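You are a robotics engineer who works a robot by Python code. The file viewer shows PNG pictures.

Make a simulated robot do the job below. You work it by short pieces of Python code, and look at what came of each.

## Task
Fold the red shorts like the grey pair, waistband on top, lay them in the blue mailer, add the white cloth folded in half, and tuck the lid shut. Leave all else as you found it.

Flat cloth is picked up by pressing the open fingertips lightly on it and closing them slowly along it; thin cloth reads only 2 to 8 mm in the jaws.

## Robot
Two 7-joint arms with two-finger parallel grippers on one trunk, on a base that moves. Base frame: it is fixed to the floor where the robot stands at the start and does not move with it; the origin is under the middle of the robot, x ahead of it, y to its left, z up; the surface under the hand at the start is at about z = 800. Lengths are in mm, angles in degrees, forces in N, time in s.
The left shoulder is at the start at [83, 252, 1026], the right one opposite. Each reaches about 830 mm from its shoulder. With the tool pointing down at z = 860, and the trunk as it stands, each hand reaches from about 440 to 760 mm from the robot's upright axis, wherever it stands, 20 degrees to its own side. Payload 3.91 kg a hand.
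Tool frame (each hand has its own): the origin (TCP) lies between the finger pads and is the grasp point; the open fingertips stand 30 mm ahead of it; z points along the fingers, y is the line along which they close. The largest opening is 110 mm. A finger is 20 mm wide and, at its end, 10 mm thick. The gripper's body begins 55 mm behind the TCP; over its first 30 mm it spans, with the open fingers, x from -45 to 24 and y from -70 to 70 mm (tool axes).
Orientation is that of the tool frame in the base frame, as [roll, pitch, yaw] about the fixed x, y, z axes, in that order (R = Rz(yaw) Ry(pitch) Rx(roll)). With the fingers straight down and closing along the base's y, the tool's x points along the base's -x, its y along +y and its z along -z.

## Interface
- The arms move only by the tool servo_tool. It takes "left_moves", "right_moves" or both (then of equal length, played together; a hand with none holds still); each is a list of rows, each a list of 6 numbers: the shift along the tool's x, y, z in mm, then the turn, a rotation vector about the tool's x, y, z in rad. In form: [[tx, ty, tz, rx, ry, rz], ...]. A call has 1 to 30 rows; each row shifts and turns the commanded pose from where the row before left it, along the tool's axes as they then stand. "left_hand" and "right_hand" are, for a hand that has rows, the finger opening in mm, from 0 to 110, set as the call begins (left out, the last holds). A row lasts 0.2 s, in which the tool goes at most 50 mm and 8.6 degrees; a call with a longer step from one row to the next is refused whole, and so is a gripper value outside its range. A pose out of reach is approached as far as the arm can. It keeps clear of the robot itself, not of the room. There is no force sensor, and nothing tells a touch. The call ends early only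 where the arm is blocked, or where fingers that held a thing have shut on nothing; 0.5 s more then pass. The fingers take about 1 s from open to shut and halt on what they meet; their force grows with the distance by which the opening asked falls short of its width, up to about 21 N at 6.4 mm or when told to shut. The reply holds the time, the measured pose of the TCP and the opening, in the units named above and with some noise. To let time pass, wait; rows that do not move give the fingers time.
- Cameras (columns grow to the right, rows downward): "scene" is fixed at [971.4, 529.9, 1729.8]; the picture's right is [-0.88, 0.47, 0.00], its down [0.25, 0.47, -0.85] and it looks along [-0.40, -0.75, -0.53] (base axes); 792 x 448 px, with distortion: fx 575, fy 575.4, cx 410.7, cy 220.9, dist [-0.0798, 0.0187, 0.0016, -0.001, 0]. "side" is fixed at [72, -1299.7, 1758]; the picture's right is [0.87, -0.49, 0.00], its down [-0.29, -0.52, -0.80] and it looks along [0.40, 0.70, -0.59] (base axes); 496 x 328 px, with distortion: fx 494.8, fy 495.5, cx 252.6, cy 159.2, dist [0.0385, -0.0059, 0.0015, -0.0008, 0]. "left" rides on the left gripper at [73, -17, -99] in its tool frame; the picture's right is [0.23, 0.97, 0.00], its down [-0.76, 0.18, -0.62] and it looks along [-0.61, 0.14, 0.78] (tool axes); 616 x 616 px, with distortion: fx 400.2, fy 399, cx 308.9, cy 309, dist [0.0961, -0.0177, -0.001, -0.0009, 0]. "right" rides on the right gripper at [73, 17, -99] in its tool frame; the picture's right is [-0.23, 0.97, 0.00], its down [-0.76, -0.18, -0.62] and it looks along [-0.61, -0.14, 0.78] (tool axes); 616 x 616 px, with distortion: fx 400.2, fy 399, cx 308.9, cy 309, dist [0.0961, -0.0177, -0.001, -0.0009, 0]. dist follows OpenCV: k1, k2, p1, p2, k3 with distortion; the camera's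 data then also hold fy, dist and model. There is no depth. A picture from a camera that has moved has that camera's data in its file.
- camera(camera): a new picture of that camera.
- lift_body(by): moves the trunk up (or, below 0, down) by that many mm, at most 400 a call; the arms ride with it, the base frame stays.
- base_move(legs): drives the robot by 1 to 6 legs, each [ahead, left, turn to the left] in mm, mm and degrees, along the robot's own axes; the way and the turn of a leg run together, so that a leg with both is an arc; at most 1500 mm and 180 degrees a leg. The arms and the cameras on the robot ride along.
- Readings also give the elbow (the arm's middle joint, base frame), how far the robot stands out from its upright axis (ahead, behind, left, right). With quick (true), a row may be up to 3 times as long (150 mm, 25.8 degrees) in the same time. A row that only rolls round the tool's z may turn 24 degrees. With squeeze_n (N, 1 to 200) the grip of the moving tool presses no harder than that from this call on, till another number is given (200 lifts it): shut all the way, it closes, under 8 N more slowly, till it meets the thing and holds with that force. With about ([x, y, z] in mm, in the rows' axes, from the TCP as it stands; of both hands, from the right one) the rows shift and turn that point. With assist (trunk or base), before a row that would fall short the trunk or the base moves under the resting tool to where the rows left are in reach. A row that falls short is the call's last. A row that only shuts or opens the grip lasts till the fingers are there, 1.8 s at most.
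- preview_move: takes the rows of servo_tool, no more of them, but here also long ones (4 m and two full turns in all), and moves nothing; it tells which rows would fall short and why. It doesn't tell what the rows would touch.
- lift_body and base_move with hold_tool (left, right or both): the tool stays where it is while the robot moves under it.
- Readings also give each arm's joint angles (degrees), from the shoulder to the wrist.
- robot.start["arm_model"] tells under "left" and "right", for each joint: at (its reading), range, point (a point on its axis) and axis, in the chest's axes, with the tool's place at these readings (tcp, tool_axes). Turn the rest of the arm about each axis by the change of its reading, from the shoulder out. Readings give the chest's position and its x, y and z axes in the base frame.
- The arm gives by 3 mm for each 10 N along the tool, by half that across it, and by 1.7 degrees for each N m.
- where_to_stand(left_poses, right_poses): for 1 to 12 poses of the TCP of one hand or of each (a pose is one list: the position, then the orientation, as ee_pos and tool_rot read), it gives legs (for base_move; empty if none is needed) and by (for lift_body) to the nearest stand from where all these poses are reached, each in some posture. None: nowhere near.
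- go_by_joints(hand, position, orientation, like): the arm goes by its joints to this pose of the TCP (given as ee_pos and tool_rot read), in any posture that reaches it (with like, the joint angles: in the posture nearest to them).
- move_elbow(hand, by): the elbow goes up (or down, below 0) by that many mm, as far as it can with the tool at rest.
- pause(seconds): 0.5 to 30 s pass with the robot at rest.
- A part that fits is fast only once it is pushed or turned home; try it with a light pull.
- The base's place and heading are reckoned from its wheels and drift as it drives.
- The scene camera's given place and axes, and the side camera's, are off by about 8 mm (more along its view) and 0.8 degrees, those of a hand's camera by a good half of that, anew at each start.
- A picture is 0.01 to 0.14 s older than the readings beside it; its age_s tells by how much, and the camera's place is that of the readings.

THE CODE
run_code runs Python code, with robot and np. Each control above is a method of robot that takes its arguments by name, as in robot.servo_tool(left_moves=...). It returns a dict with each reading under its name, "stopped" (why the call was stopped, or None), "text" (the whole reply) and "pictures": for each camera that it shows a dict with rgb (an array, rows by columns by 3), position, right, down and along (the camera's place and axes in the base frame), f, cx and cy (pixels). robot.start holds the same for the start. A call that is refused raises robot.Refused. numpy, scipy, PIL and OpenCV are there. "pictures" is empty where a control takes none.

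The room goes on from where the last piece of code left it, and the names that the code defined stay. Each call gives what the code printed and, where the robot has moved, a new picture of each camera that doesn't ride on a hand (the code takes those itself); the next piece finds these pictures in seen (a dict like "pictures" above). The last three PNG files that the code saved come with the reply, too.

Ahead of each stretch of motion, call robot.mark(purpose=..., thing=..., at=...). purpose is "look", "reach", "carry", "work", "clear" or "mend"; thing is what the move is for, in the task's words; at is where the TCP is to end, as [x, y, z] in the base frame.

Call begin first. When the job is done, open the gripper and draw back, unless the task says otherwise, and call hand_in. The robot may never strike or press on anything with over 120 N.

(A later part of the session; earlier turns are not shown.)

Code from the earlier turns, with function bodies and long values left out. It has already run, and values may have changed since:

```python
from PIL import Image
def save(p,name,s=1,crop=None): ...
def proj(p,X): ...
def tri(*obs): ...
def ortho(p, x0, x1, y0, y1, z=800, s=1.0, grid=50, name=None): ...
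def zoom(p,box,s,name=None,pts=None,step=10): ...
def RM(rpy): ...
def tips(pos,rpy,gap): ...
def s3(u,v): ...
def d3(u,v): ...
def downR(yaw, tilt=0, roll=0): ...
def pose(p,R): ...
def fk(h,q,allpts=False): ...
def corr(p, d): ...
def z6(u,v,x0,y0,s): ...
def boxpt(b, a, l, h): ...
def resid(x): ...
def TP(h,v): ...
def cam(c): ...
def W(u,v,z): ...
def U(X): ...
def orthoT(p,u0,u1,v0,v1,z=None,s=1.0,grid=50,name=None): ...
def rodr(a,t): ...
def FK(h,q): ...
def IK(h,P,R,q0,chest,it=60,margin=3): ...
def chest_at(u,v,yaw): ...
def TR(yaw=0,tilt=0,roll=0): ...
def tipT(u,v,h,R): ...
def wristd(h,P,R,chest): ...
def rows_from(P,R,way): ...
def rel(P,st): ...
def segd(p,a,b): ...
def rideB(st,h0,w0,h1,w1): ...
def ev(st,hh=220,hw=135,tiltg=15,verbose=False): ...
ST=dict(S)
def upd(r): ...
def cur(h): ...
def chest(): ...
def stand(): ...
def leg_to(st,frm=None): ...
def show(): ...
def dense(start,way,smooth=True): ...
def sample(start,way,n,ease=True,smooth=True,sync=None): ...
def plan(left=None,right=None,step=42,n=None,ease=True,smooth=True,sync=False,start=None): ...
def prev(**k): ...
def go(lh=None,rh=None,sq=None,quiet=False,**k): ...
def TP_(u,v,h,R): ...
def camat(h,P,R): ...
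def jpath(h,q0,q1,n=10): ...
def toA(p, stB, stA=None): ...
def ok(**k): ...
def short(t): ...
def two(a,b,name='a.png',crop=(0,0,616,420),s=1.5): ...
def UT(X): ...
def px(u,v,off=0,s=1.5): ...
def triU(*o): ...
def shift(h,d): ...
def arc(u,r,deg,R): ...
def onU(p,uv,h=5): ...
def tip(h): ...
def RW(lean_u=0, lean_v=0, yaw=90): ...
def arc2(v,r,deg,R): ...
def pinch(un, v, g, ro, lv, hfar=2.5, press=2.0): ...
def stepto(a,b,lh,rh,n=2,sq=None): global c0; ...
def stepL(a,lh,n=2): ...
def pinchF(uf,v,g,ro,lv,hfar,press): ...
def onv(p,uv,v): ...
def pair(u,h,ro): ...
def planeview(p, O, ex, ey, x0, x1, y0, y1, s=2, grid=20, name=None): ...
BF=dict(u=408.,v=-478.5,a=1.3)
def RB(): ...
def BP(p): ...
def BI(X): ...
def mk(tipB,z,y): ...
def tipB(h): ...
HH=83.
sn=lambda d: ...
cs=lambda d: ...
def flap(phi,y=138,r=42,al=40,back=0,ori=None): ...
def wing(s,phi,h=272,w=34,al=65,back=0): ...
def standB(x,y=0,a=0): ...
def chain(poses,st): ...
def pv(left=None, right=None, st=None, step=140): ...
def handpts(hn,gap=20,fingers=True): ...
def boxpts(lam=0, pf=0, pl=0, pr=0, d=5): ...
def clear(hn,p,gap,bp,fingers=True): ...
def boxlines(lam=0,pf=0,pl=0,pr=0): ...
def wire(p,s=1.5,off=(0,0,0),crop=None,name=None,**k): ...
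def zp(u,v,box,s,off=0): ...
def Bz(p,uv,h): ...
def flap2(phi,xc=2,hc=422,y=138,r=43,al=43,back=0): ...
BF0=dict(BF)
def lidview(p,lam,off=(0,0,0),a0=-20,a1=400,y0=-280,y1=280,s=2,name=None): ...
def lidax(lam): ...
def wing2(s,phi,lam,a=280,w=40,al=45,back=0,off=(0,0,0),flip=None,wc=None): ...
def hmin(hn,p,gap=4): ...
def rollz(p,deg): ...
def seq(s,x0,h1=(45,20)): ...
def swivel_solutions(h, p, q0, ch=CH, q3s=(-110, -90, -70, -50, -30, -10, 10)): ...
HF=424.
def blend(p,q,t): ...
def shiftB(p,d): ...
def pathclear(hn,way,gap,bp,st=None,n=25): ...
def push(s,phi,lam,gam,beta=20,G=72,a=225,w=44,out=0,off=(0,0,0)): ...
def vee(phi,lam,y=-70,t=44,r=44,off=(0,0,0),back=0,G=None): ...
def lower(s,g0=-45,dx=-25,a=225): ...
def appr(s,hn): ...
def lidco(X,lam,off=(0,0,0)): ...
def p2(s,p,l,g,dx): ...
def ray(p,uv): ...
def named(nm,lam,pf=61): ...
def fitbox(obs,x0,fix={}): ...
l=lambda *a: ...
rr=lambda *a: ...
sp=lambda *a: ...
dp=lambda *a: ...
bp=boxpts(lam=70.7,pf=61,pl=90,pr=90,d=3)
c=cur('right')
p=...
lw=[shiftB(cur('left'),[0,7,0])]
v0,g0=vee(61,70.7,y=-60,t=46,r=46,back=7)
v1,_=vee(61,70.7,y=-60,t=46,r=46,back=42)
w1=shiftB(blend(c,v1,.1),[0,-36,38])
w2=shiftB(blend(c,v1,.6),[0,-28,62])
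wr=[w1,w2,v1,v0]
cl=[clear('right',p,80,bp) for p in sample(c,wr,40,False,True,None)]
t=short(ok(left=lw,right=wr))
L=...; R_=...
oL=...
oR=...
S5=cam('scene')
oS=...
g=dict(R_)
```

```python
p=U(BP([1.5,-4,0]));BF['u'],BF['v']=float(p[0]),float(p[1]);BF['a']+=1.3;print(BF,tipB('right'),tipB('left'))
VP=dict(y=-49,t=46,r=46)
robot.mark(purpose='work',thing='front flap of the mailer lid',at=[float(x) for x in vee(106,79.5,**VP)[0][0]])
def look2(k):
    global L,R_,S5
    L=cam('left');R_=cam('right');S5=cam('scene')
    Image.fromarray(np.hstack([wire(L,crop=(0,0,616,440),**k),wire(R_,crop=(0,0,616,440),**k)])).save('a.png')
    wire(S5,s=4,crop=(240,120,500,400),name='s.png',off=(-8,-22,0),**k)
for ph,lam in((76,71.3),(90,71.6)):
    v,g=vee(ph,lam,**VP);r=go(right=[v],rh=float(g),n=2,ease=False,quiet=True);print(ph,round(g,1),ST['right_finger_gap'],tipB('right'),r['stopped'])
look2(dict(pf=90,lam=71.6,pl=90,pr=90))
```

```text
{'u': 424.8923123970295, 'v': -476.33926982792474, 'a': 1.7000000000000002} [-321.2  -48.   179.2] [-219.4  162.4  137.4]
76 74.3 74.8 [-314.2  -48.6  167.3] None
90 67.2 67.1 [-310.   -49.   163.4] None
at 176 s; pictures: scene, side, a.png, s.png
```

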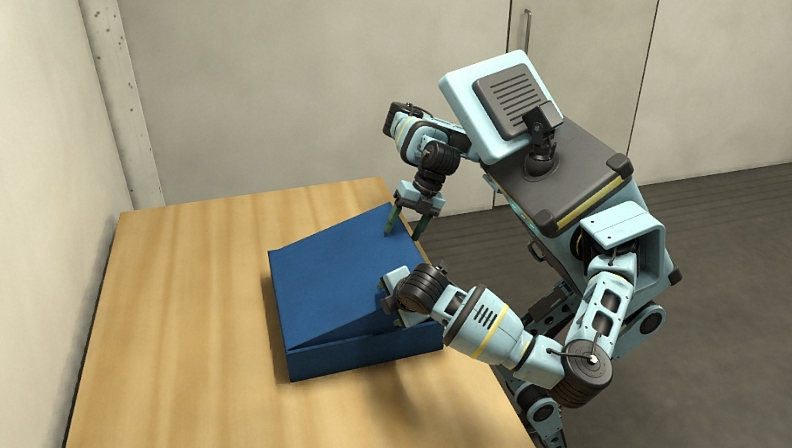

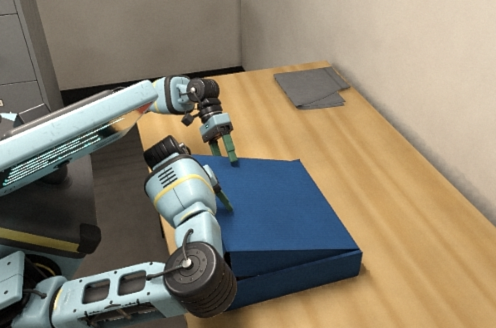

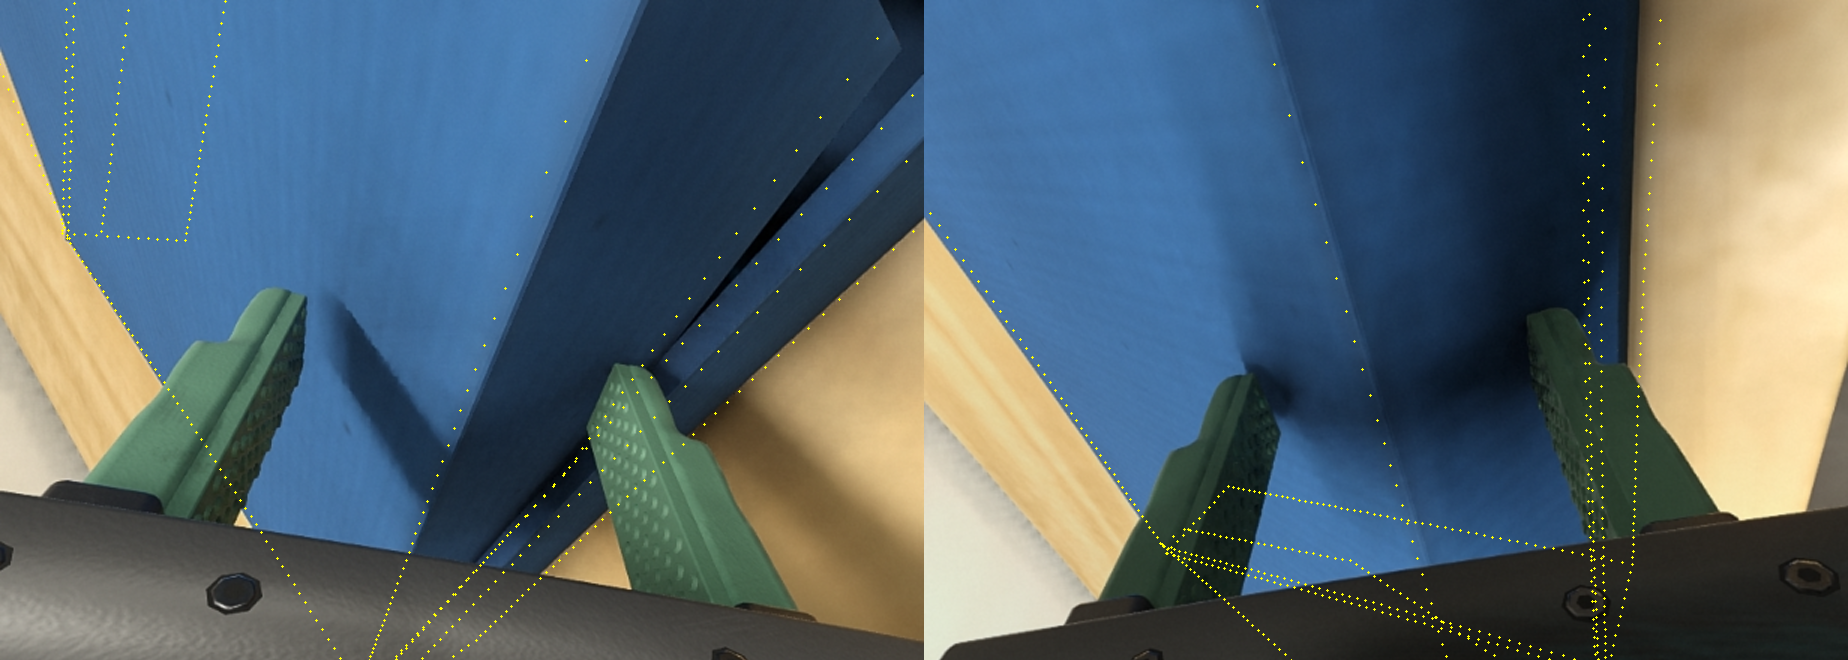

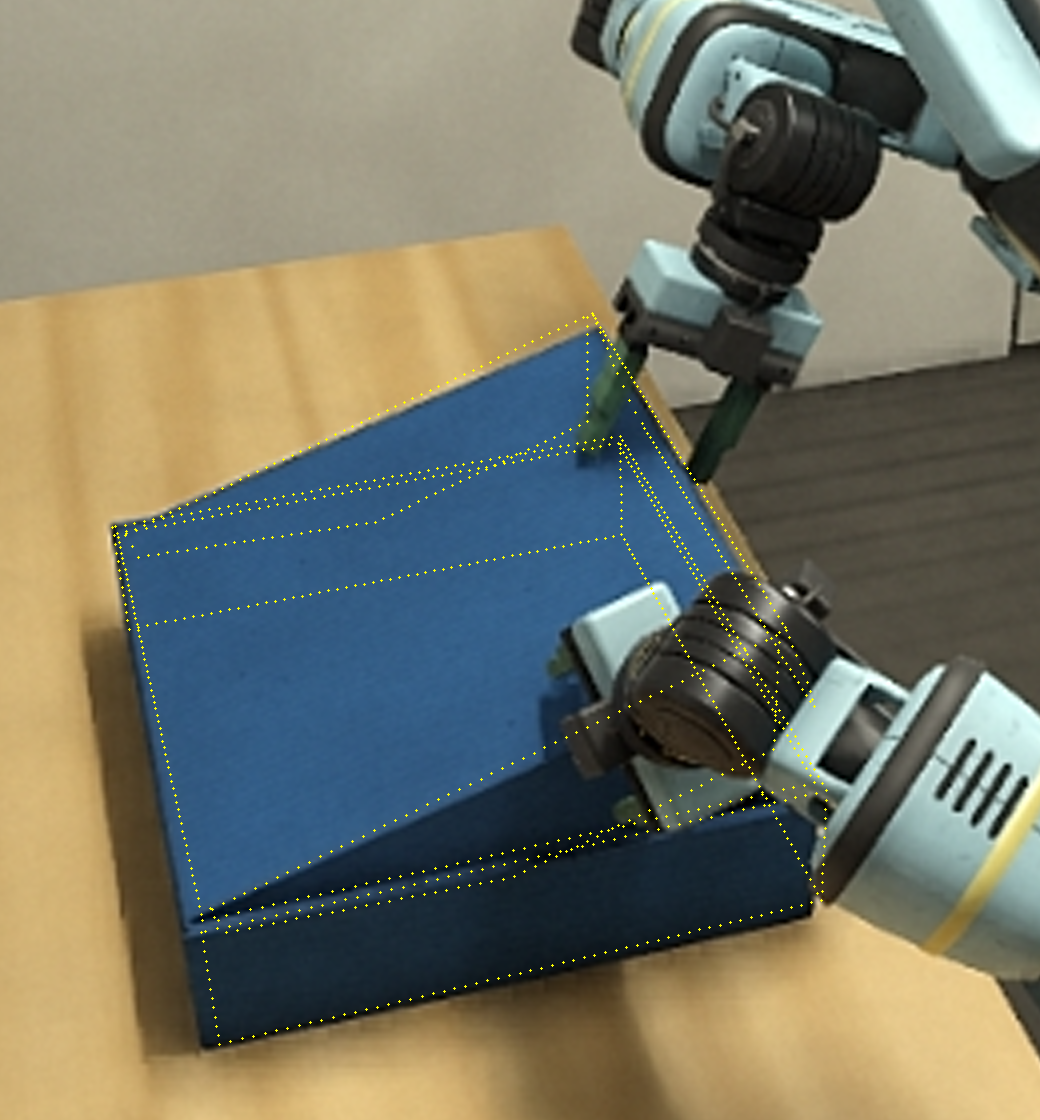

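```python
def gam(p,g=.5):
    q=dict(p);q['rgb']=(255*(p['rgb']/255.)**g).astype(np.uint8);return q
save(gam(R_),'a.png',2.5,(150,0,616,400))
oL=[(L,'lidR',l((0,50),(68,232))),(L,'vRR',l((66,236))),(L,'lidL',l((645,0),(418,550))),(L,'rimLi',l((924,72),(660,365))),(L,'botL',l((924,218),(705,428),(540,572)))]
oR=[(R_,'crease',rr((1268,0),(1345,270),(1428,560))),(R_,'ftip',rr((1632,0),(1620,360))),(R_,'lidL',rr((924,218),(1105,490)))]
print(*fitbox(oL+oR,[0,0,0,73,90,0],dict(dz=0)))
print(*fitbox(oR,[0,0,0,73,90,0],dict(dz=0,dy=0,lam=73)))
oS=[(S5,'botL',sp((203,1048),(812,915))),(S5,'vRL',sp((203,1048),(185,935))),(S5,'vFL',sp((812,915))),(S5,'vRR',sp((111,524))),(S5,'rimRo',sp((111,524))),(S5,'lidR',sp((162,517),(595,327))),(S5,'crease',sp((597,327)))]
print(*fitbox(oS,[-15,-15,0,71,61,0],dict(pf=61,dz=0)))
```

```text
{'dx': np.float64(-47.7), 'dy': np.float64(4.7), 'yaw': np.float64(1.3), 'lam': np.float64(64.6), 'pf': np.float64(-36.2), 'dz': np.float64(0.0)} [  0.1 -15.5 -33.9  14.    1.4   0.1   1.1   0.1   0.1   6.8  -1.1  -0.8  -0.4   0.1  -0.1  -0.5  32.5   0. ]
{'dx': np.float64(-31.6), 'dy': np.float64(-0.0), 'yaw': np.float64(-6.6), 'lam': np.float64(64.6), 'pf': np.float64(106.3), 'dz': np.float64(0.0)} [  1.9   0.   -4.2   3.9  -3.4  -1.1  14.8   0.1  -0.  -83.8]
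{'dx': np.float64(-3.1), 'dy': np.float64(-21.7), 'yaw': np.float64(-1.2), 'lam': np.float64(72.9), 'pf': np.float64(61.0), 'dz': np.float64(0.0)} [ 0.3 -1.3  0.1  0.4  0.1  0.1  2.5  0.5 -0.2  1.   0.   0. ]
at 176 s; pictures: a.png
```

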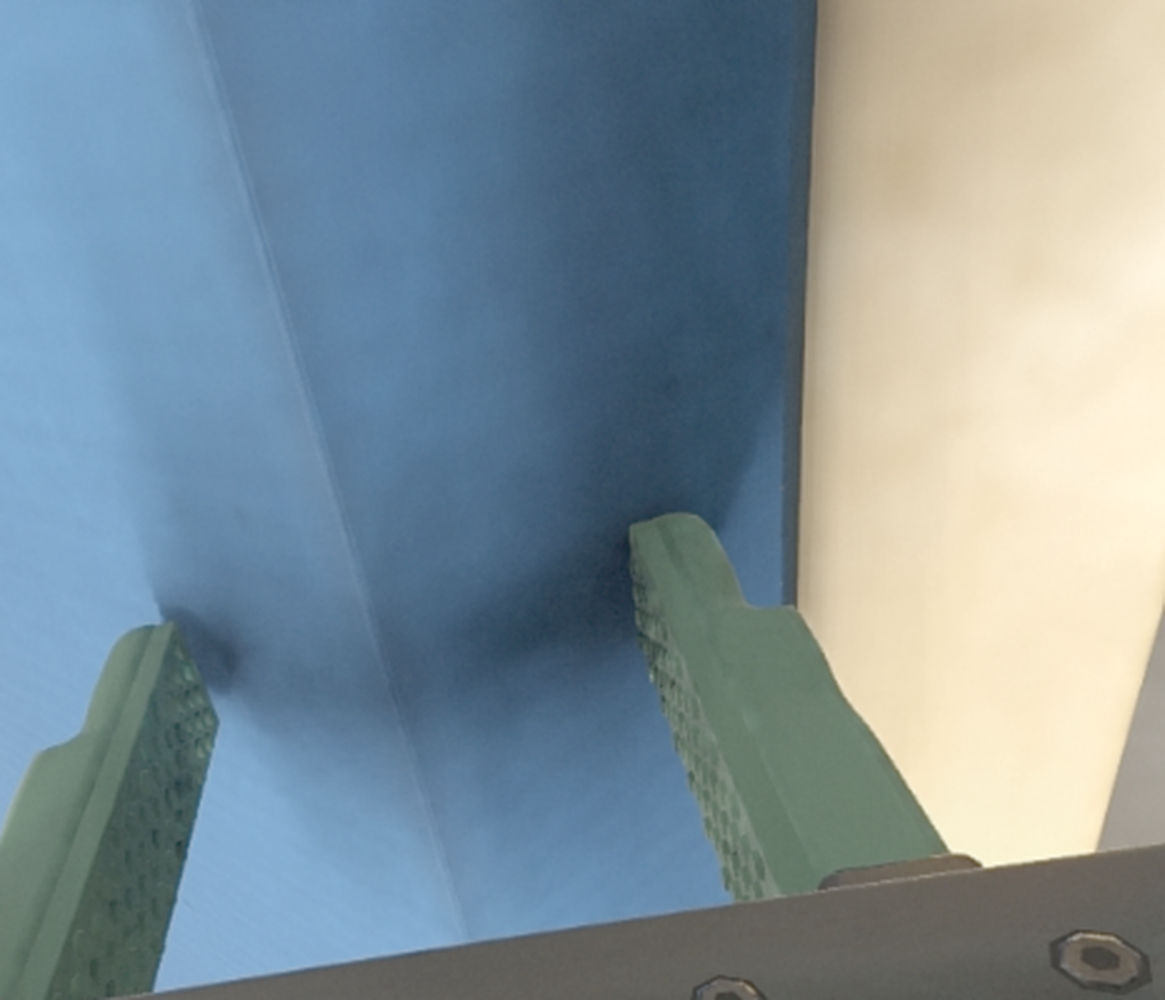

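```python
zz=lambda *a:[(150+u/2.5-.5,v/2.5-.5) for u,v in a]
oR=[(R_,'crease',zz((190,0),(310,400),(463,930))),(R_,'ftip',zz((797,0),(783,600))),(R_,'botF',zz((818,0),(798,600)))]
print(*fitbox(oL+oR[:2],[5,2,0,73,90,0],dict(dz=0)))
print(*fitbox(oR[:2],[5,2,0,73,90,0],dict(dz=0,dy=2,lam=72.9)))
print(*fitbox(oR,[5,2,0,73,90,0],dict(dz=0,dy=2)))
P,R=cur('right')
for nm,v in(('front pad',(0,33.5,30)),('top pad',(0,-33.5,30))): print(nm,lidco(P+R@np.array(v,float),72.9,(5,2,0)))
```

```text
{'dx': np.float64(1.6), 'dy': np.float64(0.3), 'yaw': np.float64(0.1), 'lam': np.float64(72.5), 'pf': np.float64(82.8), 'dz': np.float64(-0.0)} [ 3.4  2.8  0.3  1.8  1.7  1.   0.5  0.6 -1.4  2.8  1.3  0.7  0.2  0.3 -0.3 -0.2]
{'dx': np.float64(4.0), 'dy': np.float64(2.0), 'yaw': np.float64(0.7), 'lam': np.float64(72.9), 'pf': np.float64(-24.9), 'dz': np.float64(0.0)} [ 0.1 -0.2  0.  -0.   0.   0.   0.  -0. ]
{'dx': np.float64(5.9), 'dy': np.float64(2.0), 'yaw': np.float64(0.6), 'lam': np.float64(73.2), 'pf': np.float64(-24.5), 'dz': np.float64(0.0)} [ 0.2 -0.2 -0.  -0.   0.  -0.1  0.1  0.   0. ]
front pad [349.   38.9 -51.1]
top pad [300.5  -7.4 -50.9]
at 176 s; pictures: none, as the robot has not moved
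```

```python
p=U(BP([5.5,2,0]));BF['u'],BF['v']=float(p[0]),float(p[1]);BF['a']+=.5;print(BF,tipB('right'))
yv=float(tipB('right')[1])
v,g=vee(84,73.2,y=yv,t=47,r=41,back=-1);print(g);r=go(right=[v],n=1,ease=False,quiet=True)
for ph,lam,t_ in((96,73.4,46),(108,73.7,44)):
    v,g=vee(ph,lam,y=yv,t=t_,r=41,back=-1.5);r=go(right=[v],rh=float(g),n=2,ease=False,quiet=True);print(ph,round(g,1),ST['right_finger_gap'],tipB('right'),r['stopped'])
look2(dict(pf=108,lam=73.7,pl=90,pr=90));save(gam(R_),'d.png',2.5,(150,0,616,400))
```

```text
{'u': 430.33055913951586, 'v': -474.1769857652177, 'a': 2.2} [-315.9  -48.2  163.4]
67.52359661426563
96 60.6 59.8 [-309.   -48.1  153.1] None
108 52.4 53.0 [-305.   -48.1  151.5] None
at 179 s; pictures: scene, side, a.png, s.png, d.png
```

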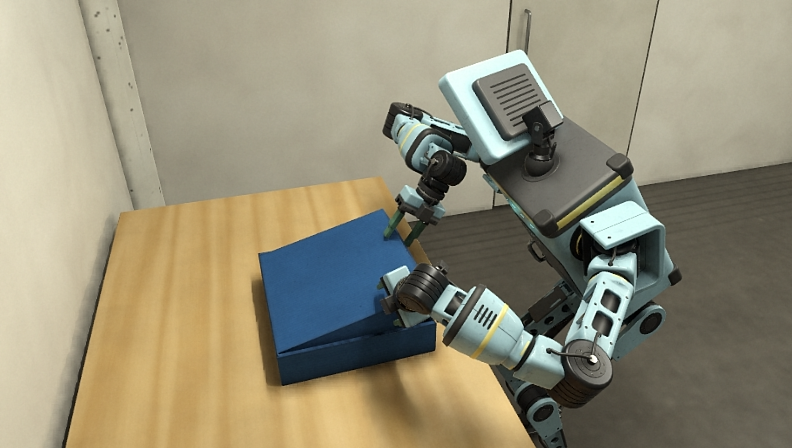

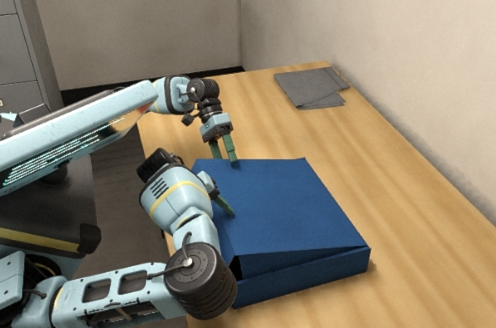

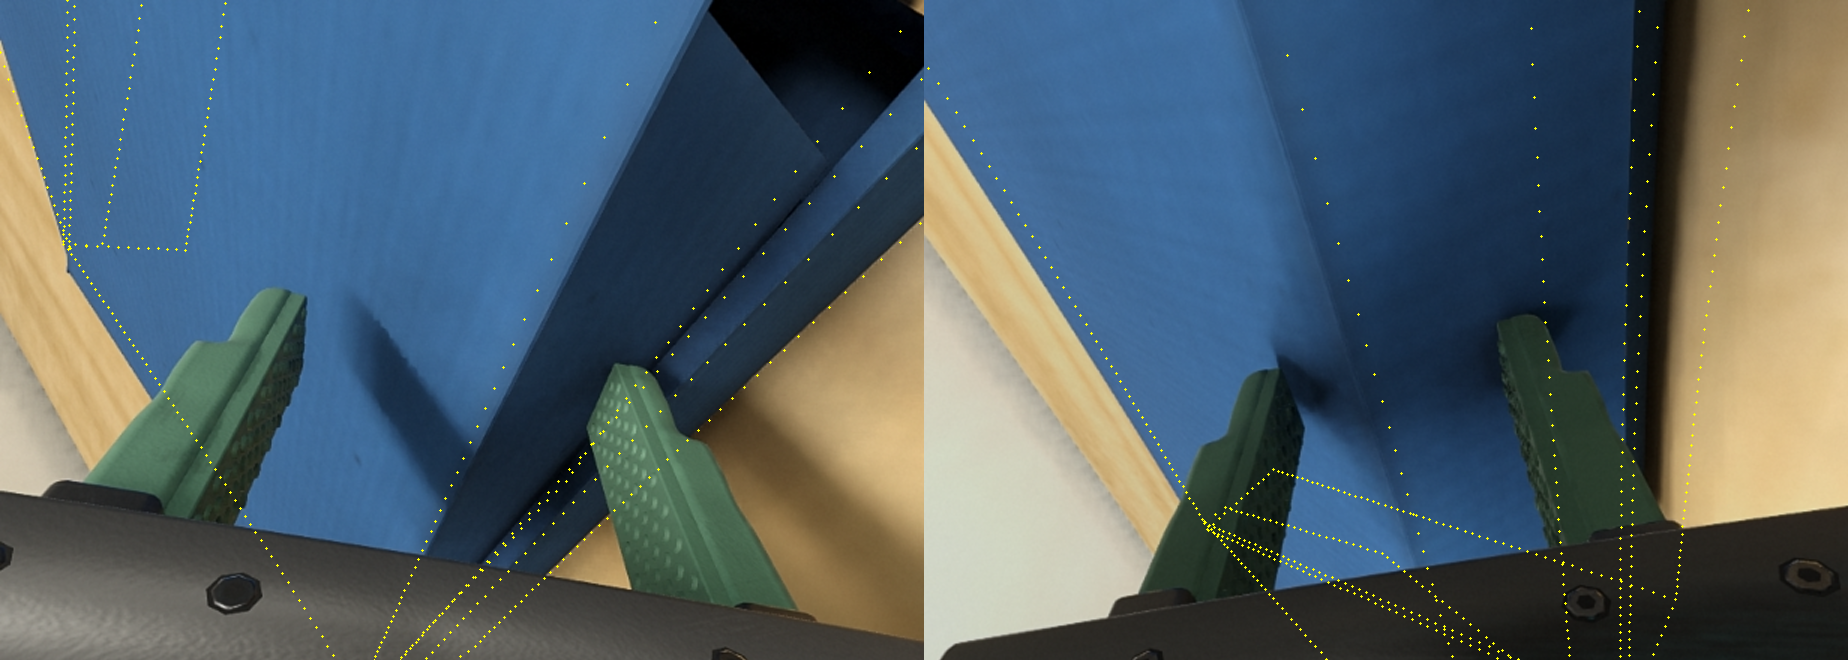

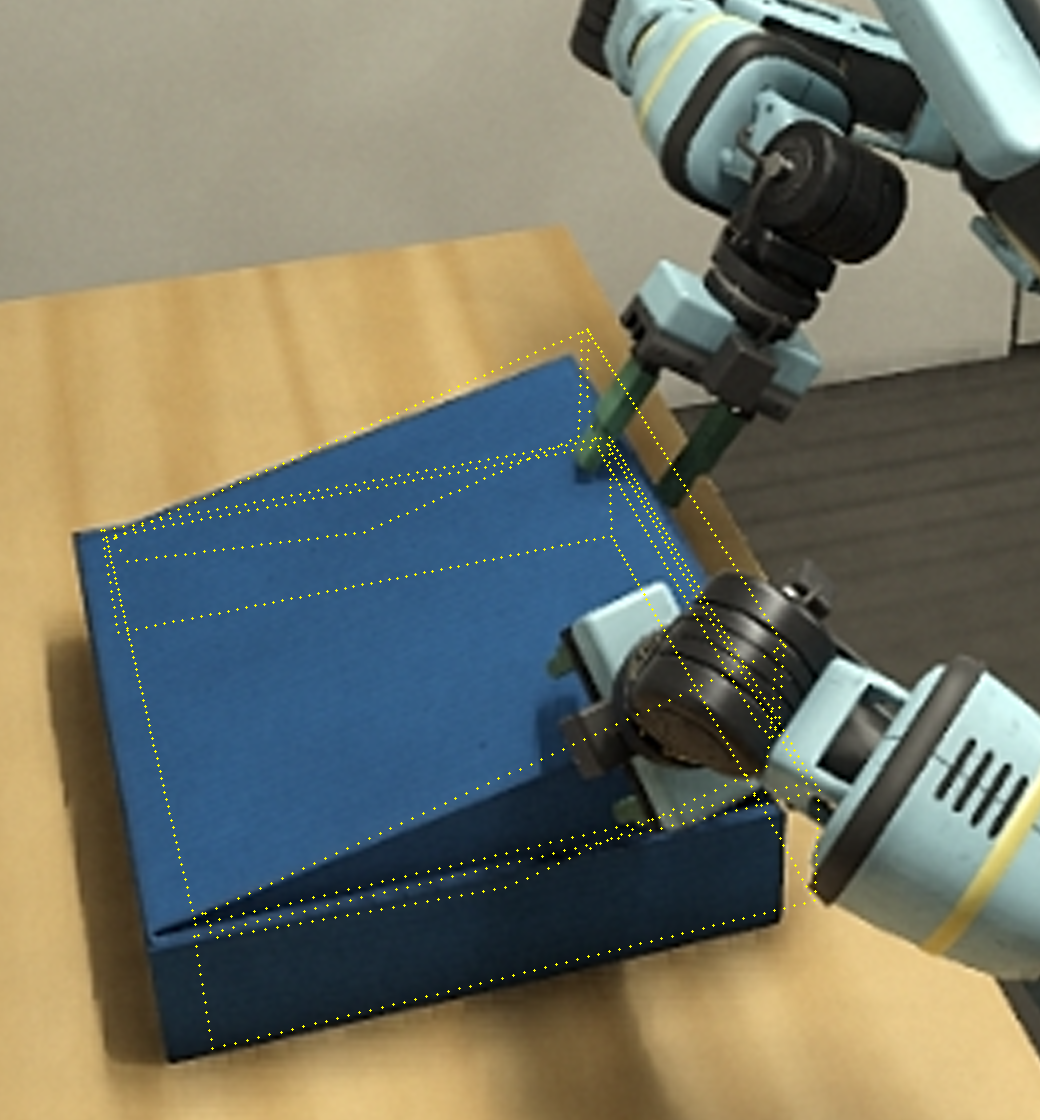

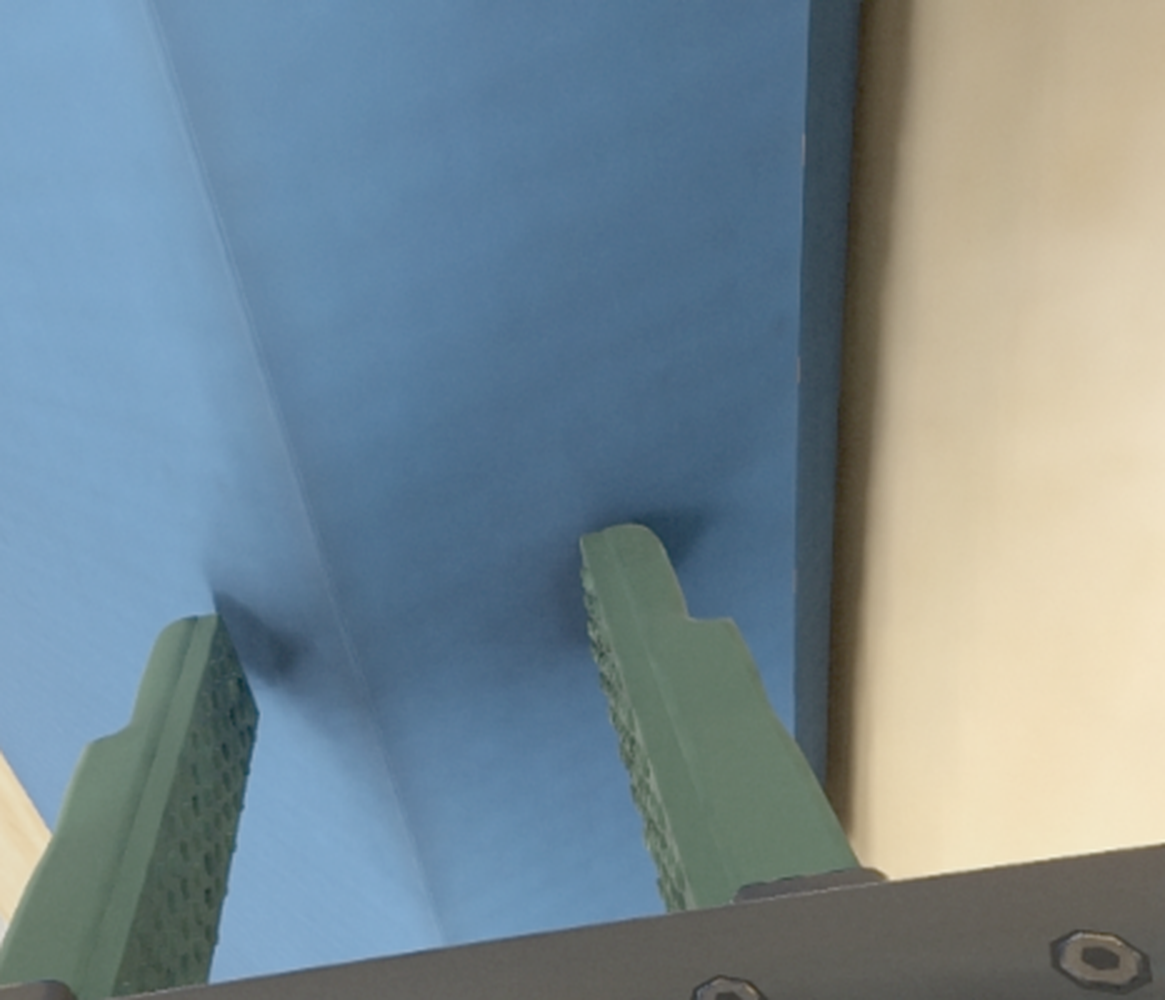

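```python
oL=[(L,'lidR',l((0,40),(66,250))),(L,'vRR',l((68,270))),(L,'lidL',l((706,0),(422,552))),(L,'rimLi',l((924,65),(660,362))),(L,'botL',l((924,215),(705,428),(540,572)))]
oR=[(R_,'crease',zz((147,0),(270,390),(440,935))),(R_,'ftip',zz((808,0),(794,700))),(R_,'botF',zz((865,0),(827,770)))]
print(*fitbox(oL+oR,[22,2,0,76,85,0],dict(dz=0)))
print(*fitbox(oR,[22,2,0,76,85,0],dict(dz=0,dy=0)))
print(*fitbox(oL,[22,2,0,76,85,0],dict(dz=0,pf=85)))
oS=[(S5,'botL',sp((169,1061),(780,921))),(S5,'vRL',sp((169,1061),(149,948))),(S5,'vFL',sp((780,921))),(S5,'vRR',sp((73,533))),(S5,'rimRo',sp((73,533))),(S5,'lidR',sp((140,526),(570,355))),(S5,'crease',sp((572,355)))]
print(*fitbox(oS,[-15,-15,0,71,61,0],dict(pf=61,dz=0)))
save(gam(L),'a.png',2.5,(200,0,616,400));save(gam(cam('side')),'d.png',6,(190,200,390,320))
```

```text
{'dx': np.float64(21.2), 'dy': np.float64(-0.0), 'yaw': np.float64(0.2), 'lam': np.float64(76.1), 'pf': np.float64(77.1), 'dz': np.float64(-0.0)} [ 3.5  4.   0.5  1.5  0.1  0.6  0.4  0.1 -1.6  3.7  1.1  0.7 -0.1  0.8 -0.8  1.3 -0.9 -0.2]
{'dx': np.float64(21.5), 'dy': np.float64(0.0), 'yaw': np.float64(0.9), 'lam': np.float64(76.2), 'pf': np.float64(76.2), 'dz': np.float64(0.0)} [ 0.  -0.  -0.   0.1 -0.1 -0.1  0.1  0.   0. ]
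{'dx': np.float64(22.5), 'dy': np.float64(-2.0), 'yaw': np.float64(-0.1), 'lam': np.float64(77.1), 'pf': np.float64(85.0), 'dz': np.float64(-0.0)} [ 1.2  4.  -0.5 -1.  -0.4  0.3 -0.3 -0.3 -2.5  2.3 -0.2  0. ]
{'dx': np.float64(12.7), 'dy': np.float64(-20.1), 'yaw': np.float64(-1.0), 'lam': np.float64(76.1), 'pf': np.float64(61.0), 'dz': np.float64(0.0)} [ 0.4 -0.8  0.3  0.3 -0.3 -0.7  3.1  2.1 -0.1 -0.1  0.   0. ]
at 179 s; pictures: a.png, d.png
```

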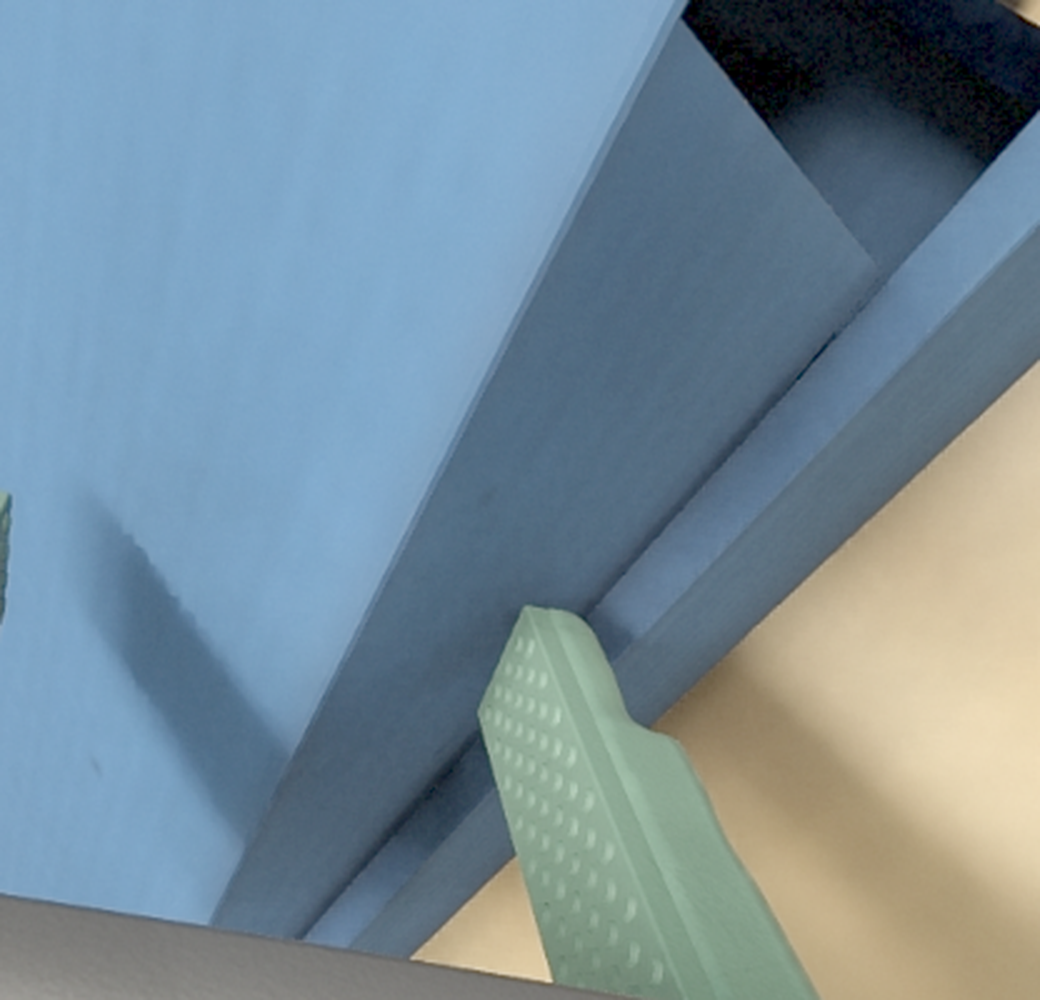

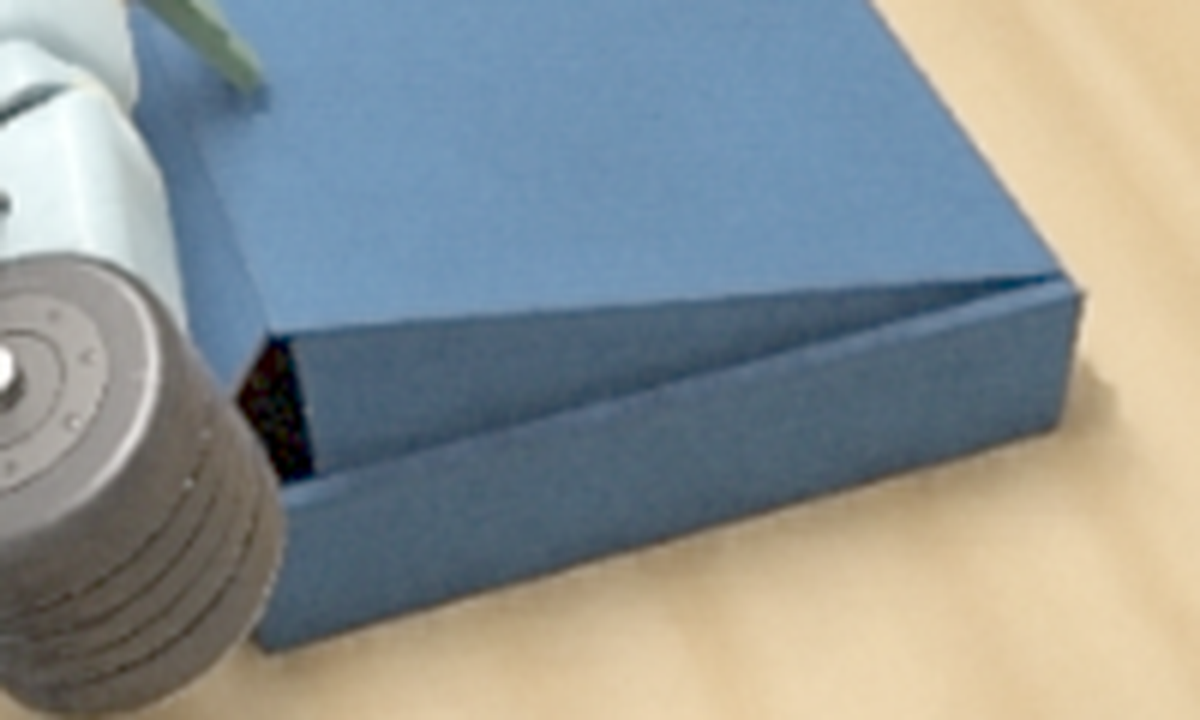

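```python
p=U(BP([21.5,0,0]));BF['u'],BF['v']=float(p[0]),float(p[1]);BF['a']+=.4;print(BF,'moved from start',BF['u']-BF0['u'],BF['v']-BF0['v'])
def tp(hn,v):
    P,R=cur(hn);return BI(P+R@np.array(v,float))
print('left lower pad',tp('left',(0,36.3,30)),'outer',tp('left',(0,45,29)),'upper',tp('left',(0,-36.3,30)))
P,R=cur('right')
for nm,v in(('front pad',(0,26.5,30)),('top pad',(0,-26.5,30))): print(nm,lidco(P+R@np.array(v,float),76.2),tp('right',v))
def rimpress(x,h,y=189.5,G=100,s=1,tilt=45):
    z=np.array([0,-s*sn(tilt),-cs(tilt)]);c=np.array([0,s*cs(tilt),-sn(tilt)])
    return mk(np.array([x,y*s,h])-(G/2+8.5)*c+1*z,z,c)
def fpush(phi,lam,y=10,r=52,out=0,tilt=36,G=72,d=(0,0,0)):
    e,nn=lidax(lam);ef=cs(phi)*e+sn(phi)*nn;nf=sn(phi)*e-cs(phi)*nn
    F=np.array([0,y,HH])+(HF-HH)*e+r*ef+(1.5+out)*nf+np.array(d);z=np.array([sn(tilt),0,-cs(tilt)]);c=np.array([-cs(tilt),0,-sn(tilt)])
    return mk(F-G/2*c,z,c)
wl=[rimpress(-255,97),rimpress(-255,88),rimpress(-255,77)]
c=cur('right');f0=fpush(61,76,out=5);wr=[shiftB(blend(c,f0,.35),[-12,0,10]),f0]
bp=boxpts(lam=76,pf=61,pl=90,pr=90,d=3)
print([clear('left',p,100,bp) for p in wl[:2]])
for p in sample(c,wr,6,True,True,None): print(BI(p[0]+30*p[1][:,2]),clear('right',p,72,bp))
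print(short(ok(left=wl,right=wr,step=20)))
print(short(pv(right=wr+[fpush(83,75.5),fpush(106,75),fpush(106,79.5),fpush(106,79.5,d=(-22,0,0)),fpush(90,90.5,d=(-18,0,8))])))
print(clear('right',fpush(106,79.5),72,boxpts(lam=79.5,pf=106,pl=90,pr=90,d=2)))
```

```text
{'u': 451.8147118423441, 'v': -473.351647869836, 'a': 2.6} moved from start 43.81471184234408 5.148352130164028
left lower pad [-252.5  188.2  111.9] outer [-254.6  194.8  106.5] upper [-235.4  139.5  163. ]
front pad [351.2  31.4 -45.7] [-348.5  -45.7  136.3]
top pad [316.4  -8.5 -45.9] [-305.2  -45.9  166.7]
[{'lid': 23, 'flap': 66, 'lw': 3, 'rw': 286, 'walls': 12}, {'lid': 15, 'flap': 64, 'lw': 3, 'rw': 285, 'walls': 4}]
[-332.1  -42.2  155.1] {'lid': 17, 'flap': 2, 'lw': 194, 'rw': 120, 'walls': 52}
[-341.3  -33.2  160.8] {'lid': 20, 'flap': 12, 'lw': 191, 'rw': 132, 'walls': 61}
[-344.7  -22.3  162. ] {'lid': 21, 'flap': 15, 'lw': 183, 'rw': 139, 'walls': 64}
[-345.7  -10.1  160.5] {'lid': 19, 'flap': 15, 'lw': 173, 'rw': 145, 'walls': 63}
[-344.1    3.4  156.2] {'lid': 15, 'flap': 10, 'lw': 159, 'rw': 148, 'walls': 59}
[-342.    10.   153.1] {'lid': 13, 'flap': 7, 'lw': 152, 'rw': 149, 'walls': 55}
OK
OK
{'lid': 2, 'flap': 1, 'lw': 133, 'rw': 118, 'walls': 6}
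at 179 s; pictures: scene, side
```

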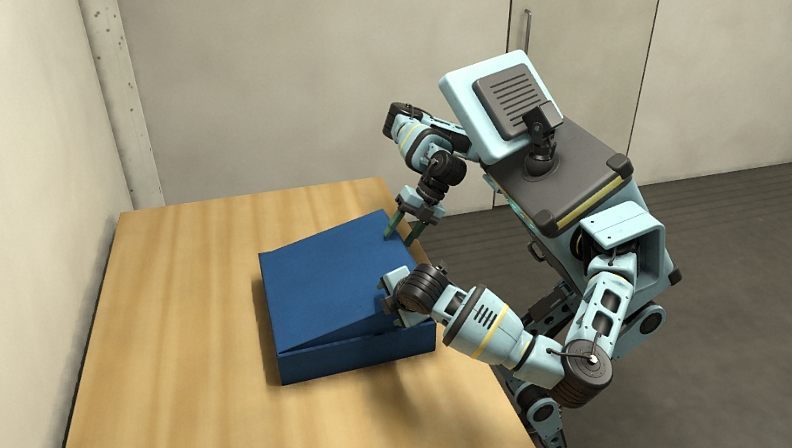

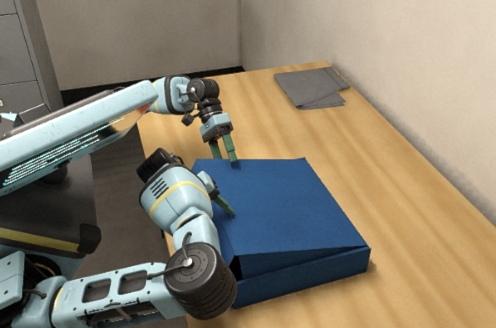

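```python
robot.mark(purpose='mend',thing='mailer (pin its rim, so it does not slide while the flap is pushed in)',at=[float(x) for x in wl[-1][0]])
go(left=wl[:2],right=wr,step=20,lh=100,rh=72)
print('left lower pad',tp('left',(0,50,30)),'outer',tp('left',(0,58.5,29)))
look2(dict(pf=61,lam=76,pl=90,pr=90));save(gam(L),'d.png',4,(330,150,600,380))
```

```text
left tip(u,v,h) [ 190.8 -337.3  128.6] z [ 0.04 -0.7  -0.71] y [-0.03  0.71 -0.7 ] gap 100.8 q [110.2, 47.6, -59.5, 96.1, -68.2, 77.1, -131.8] elbow [-47.  -7. 977.]
right tip(u,v,h) [ 110.5 -478.4  152.6] z [ 0.59  0.02 -0.81] y [-0.81 -0.04 -0.59] gap 72.2 q [144.5, 13.7, -88.4, 118.9, 74.9, -94.7, 12.9] elbow [  38. -787. 1136.]
stand [-363.3 -491.9    1.5] chest z 1033.6 stopped None t 180.7
left lower pad [-254.7  183.4   93.6] outer [-254.7  190.2   88.4]
at 181 s; pictures: scene, side, a.png, s.png, d.png
```

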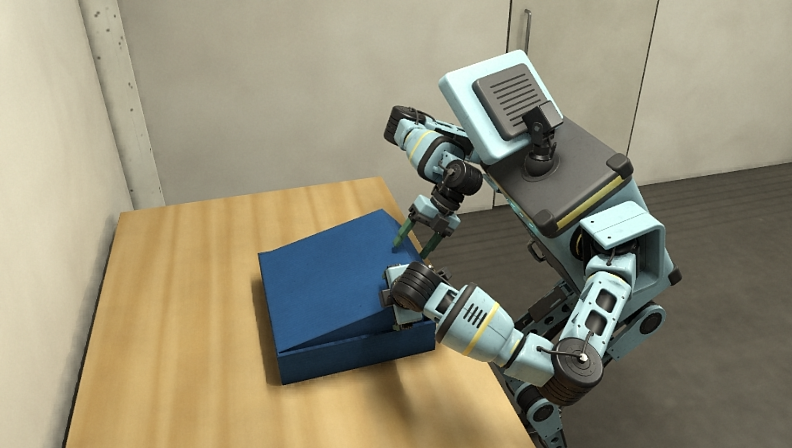

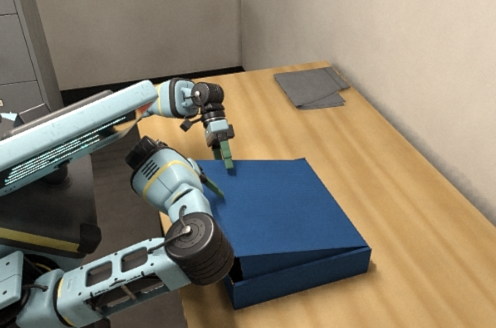

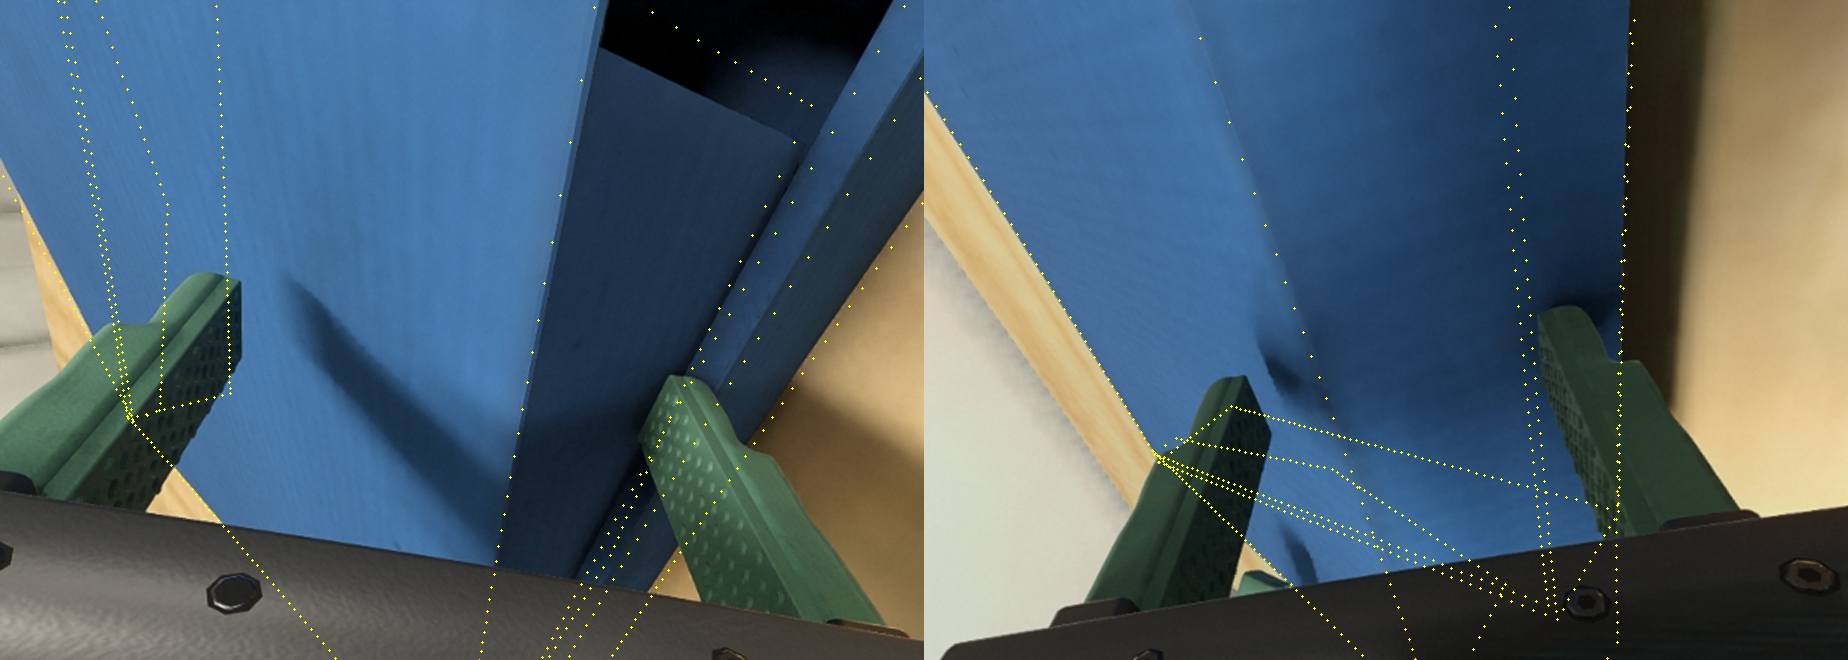

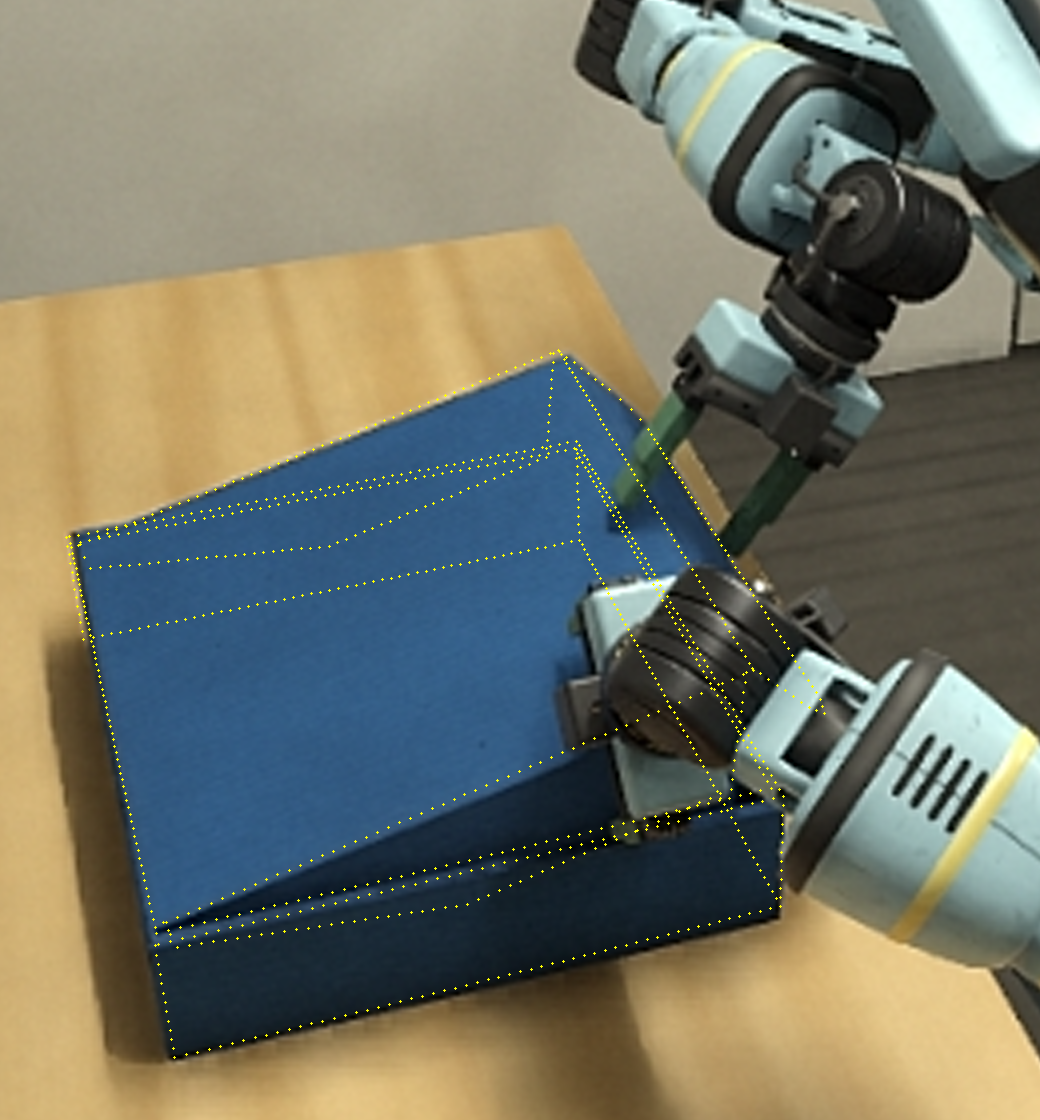

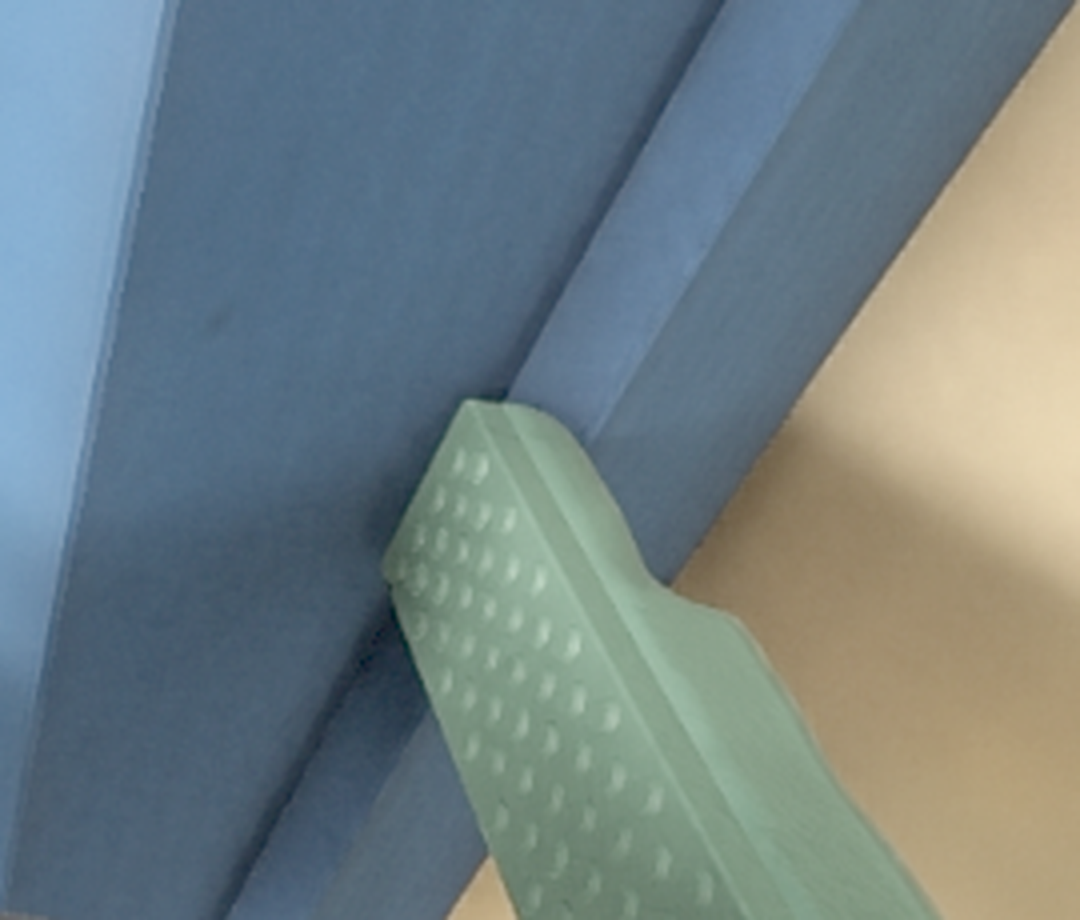

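```python
pl_=rimpress(-255,76.5,y=189)
r=go(left=[pl_],n=2,ease=False,quiet=True);print(r['stopped'],'outer',tp('left',(0,58.5,29)),ST['left_finger_gap'],'err',(RB().T@(cur('left')[0]-pl_[0])).round(1))
L=cam('left');save(gam(L),'d.png',4,(330,150,600,380));wire(L,crop=(0,0,616,440),name='a.png',pf=61,lam=76,pl=90,pr=90);
```

```text
None outer [-254.5  190.2   85. ] 97.9 err [-0.1  1.3  8.6]
at 182 s; pictures: scene, side, d.png, a.png
```

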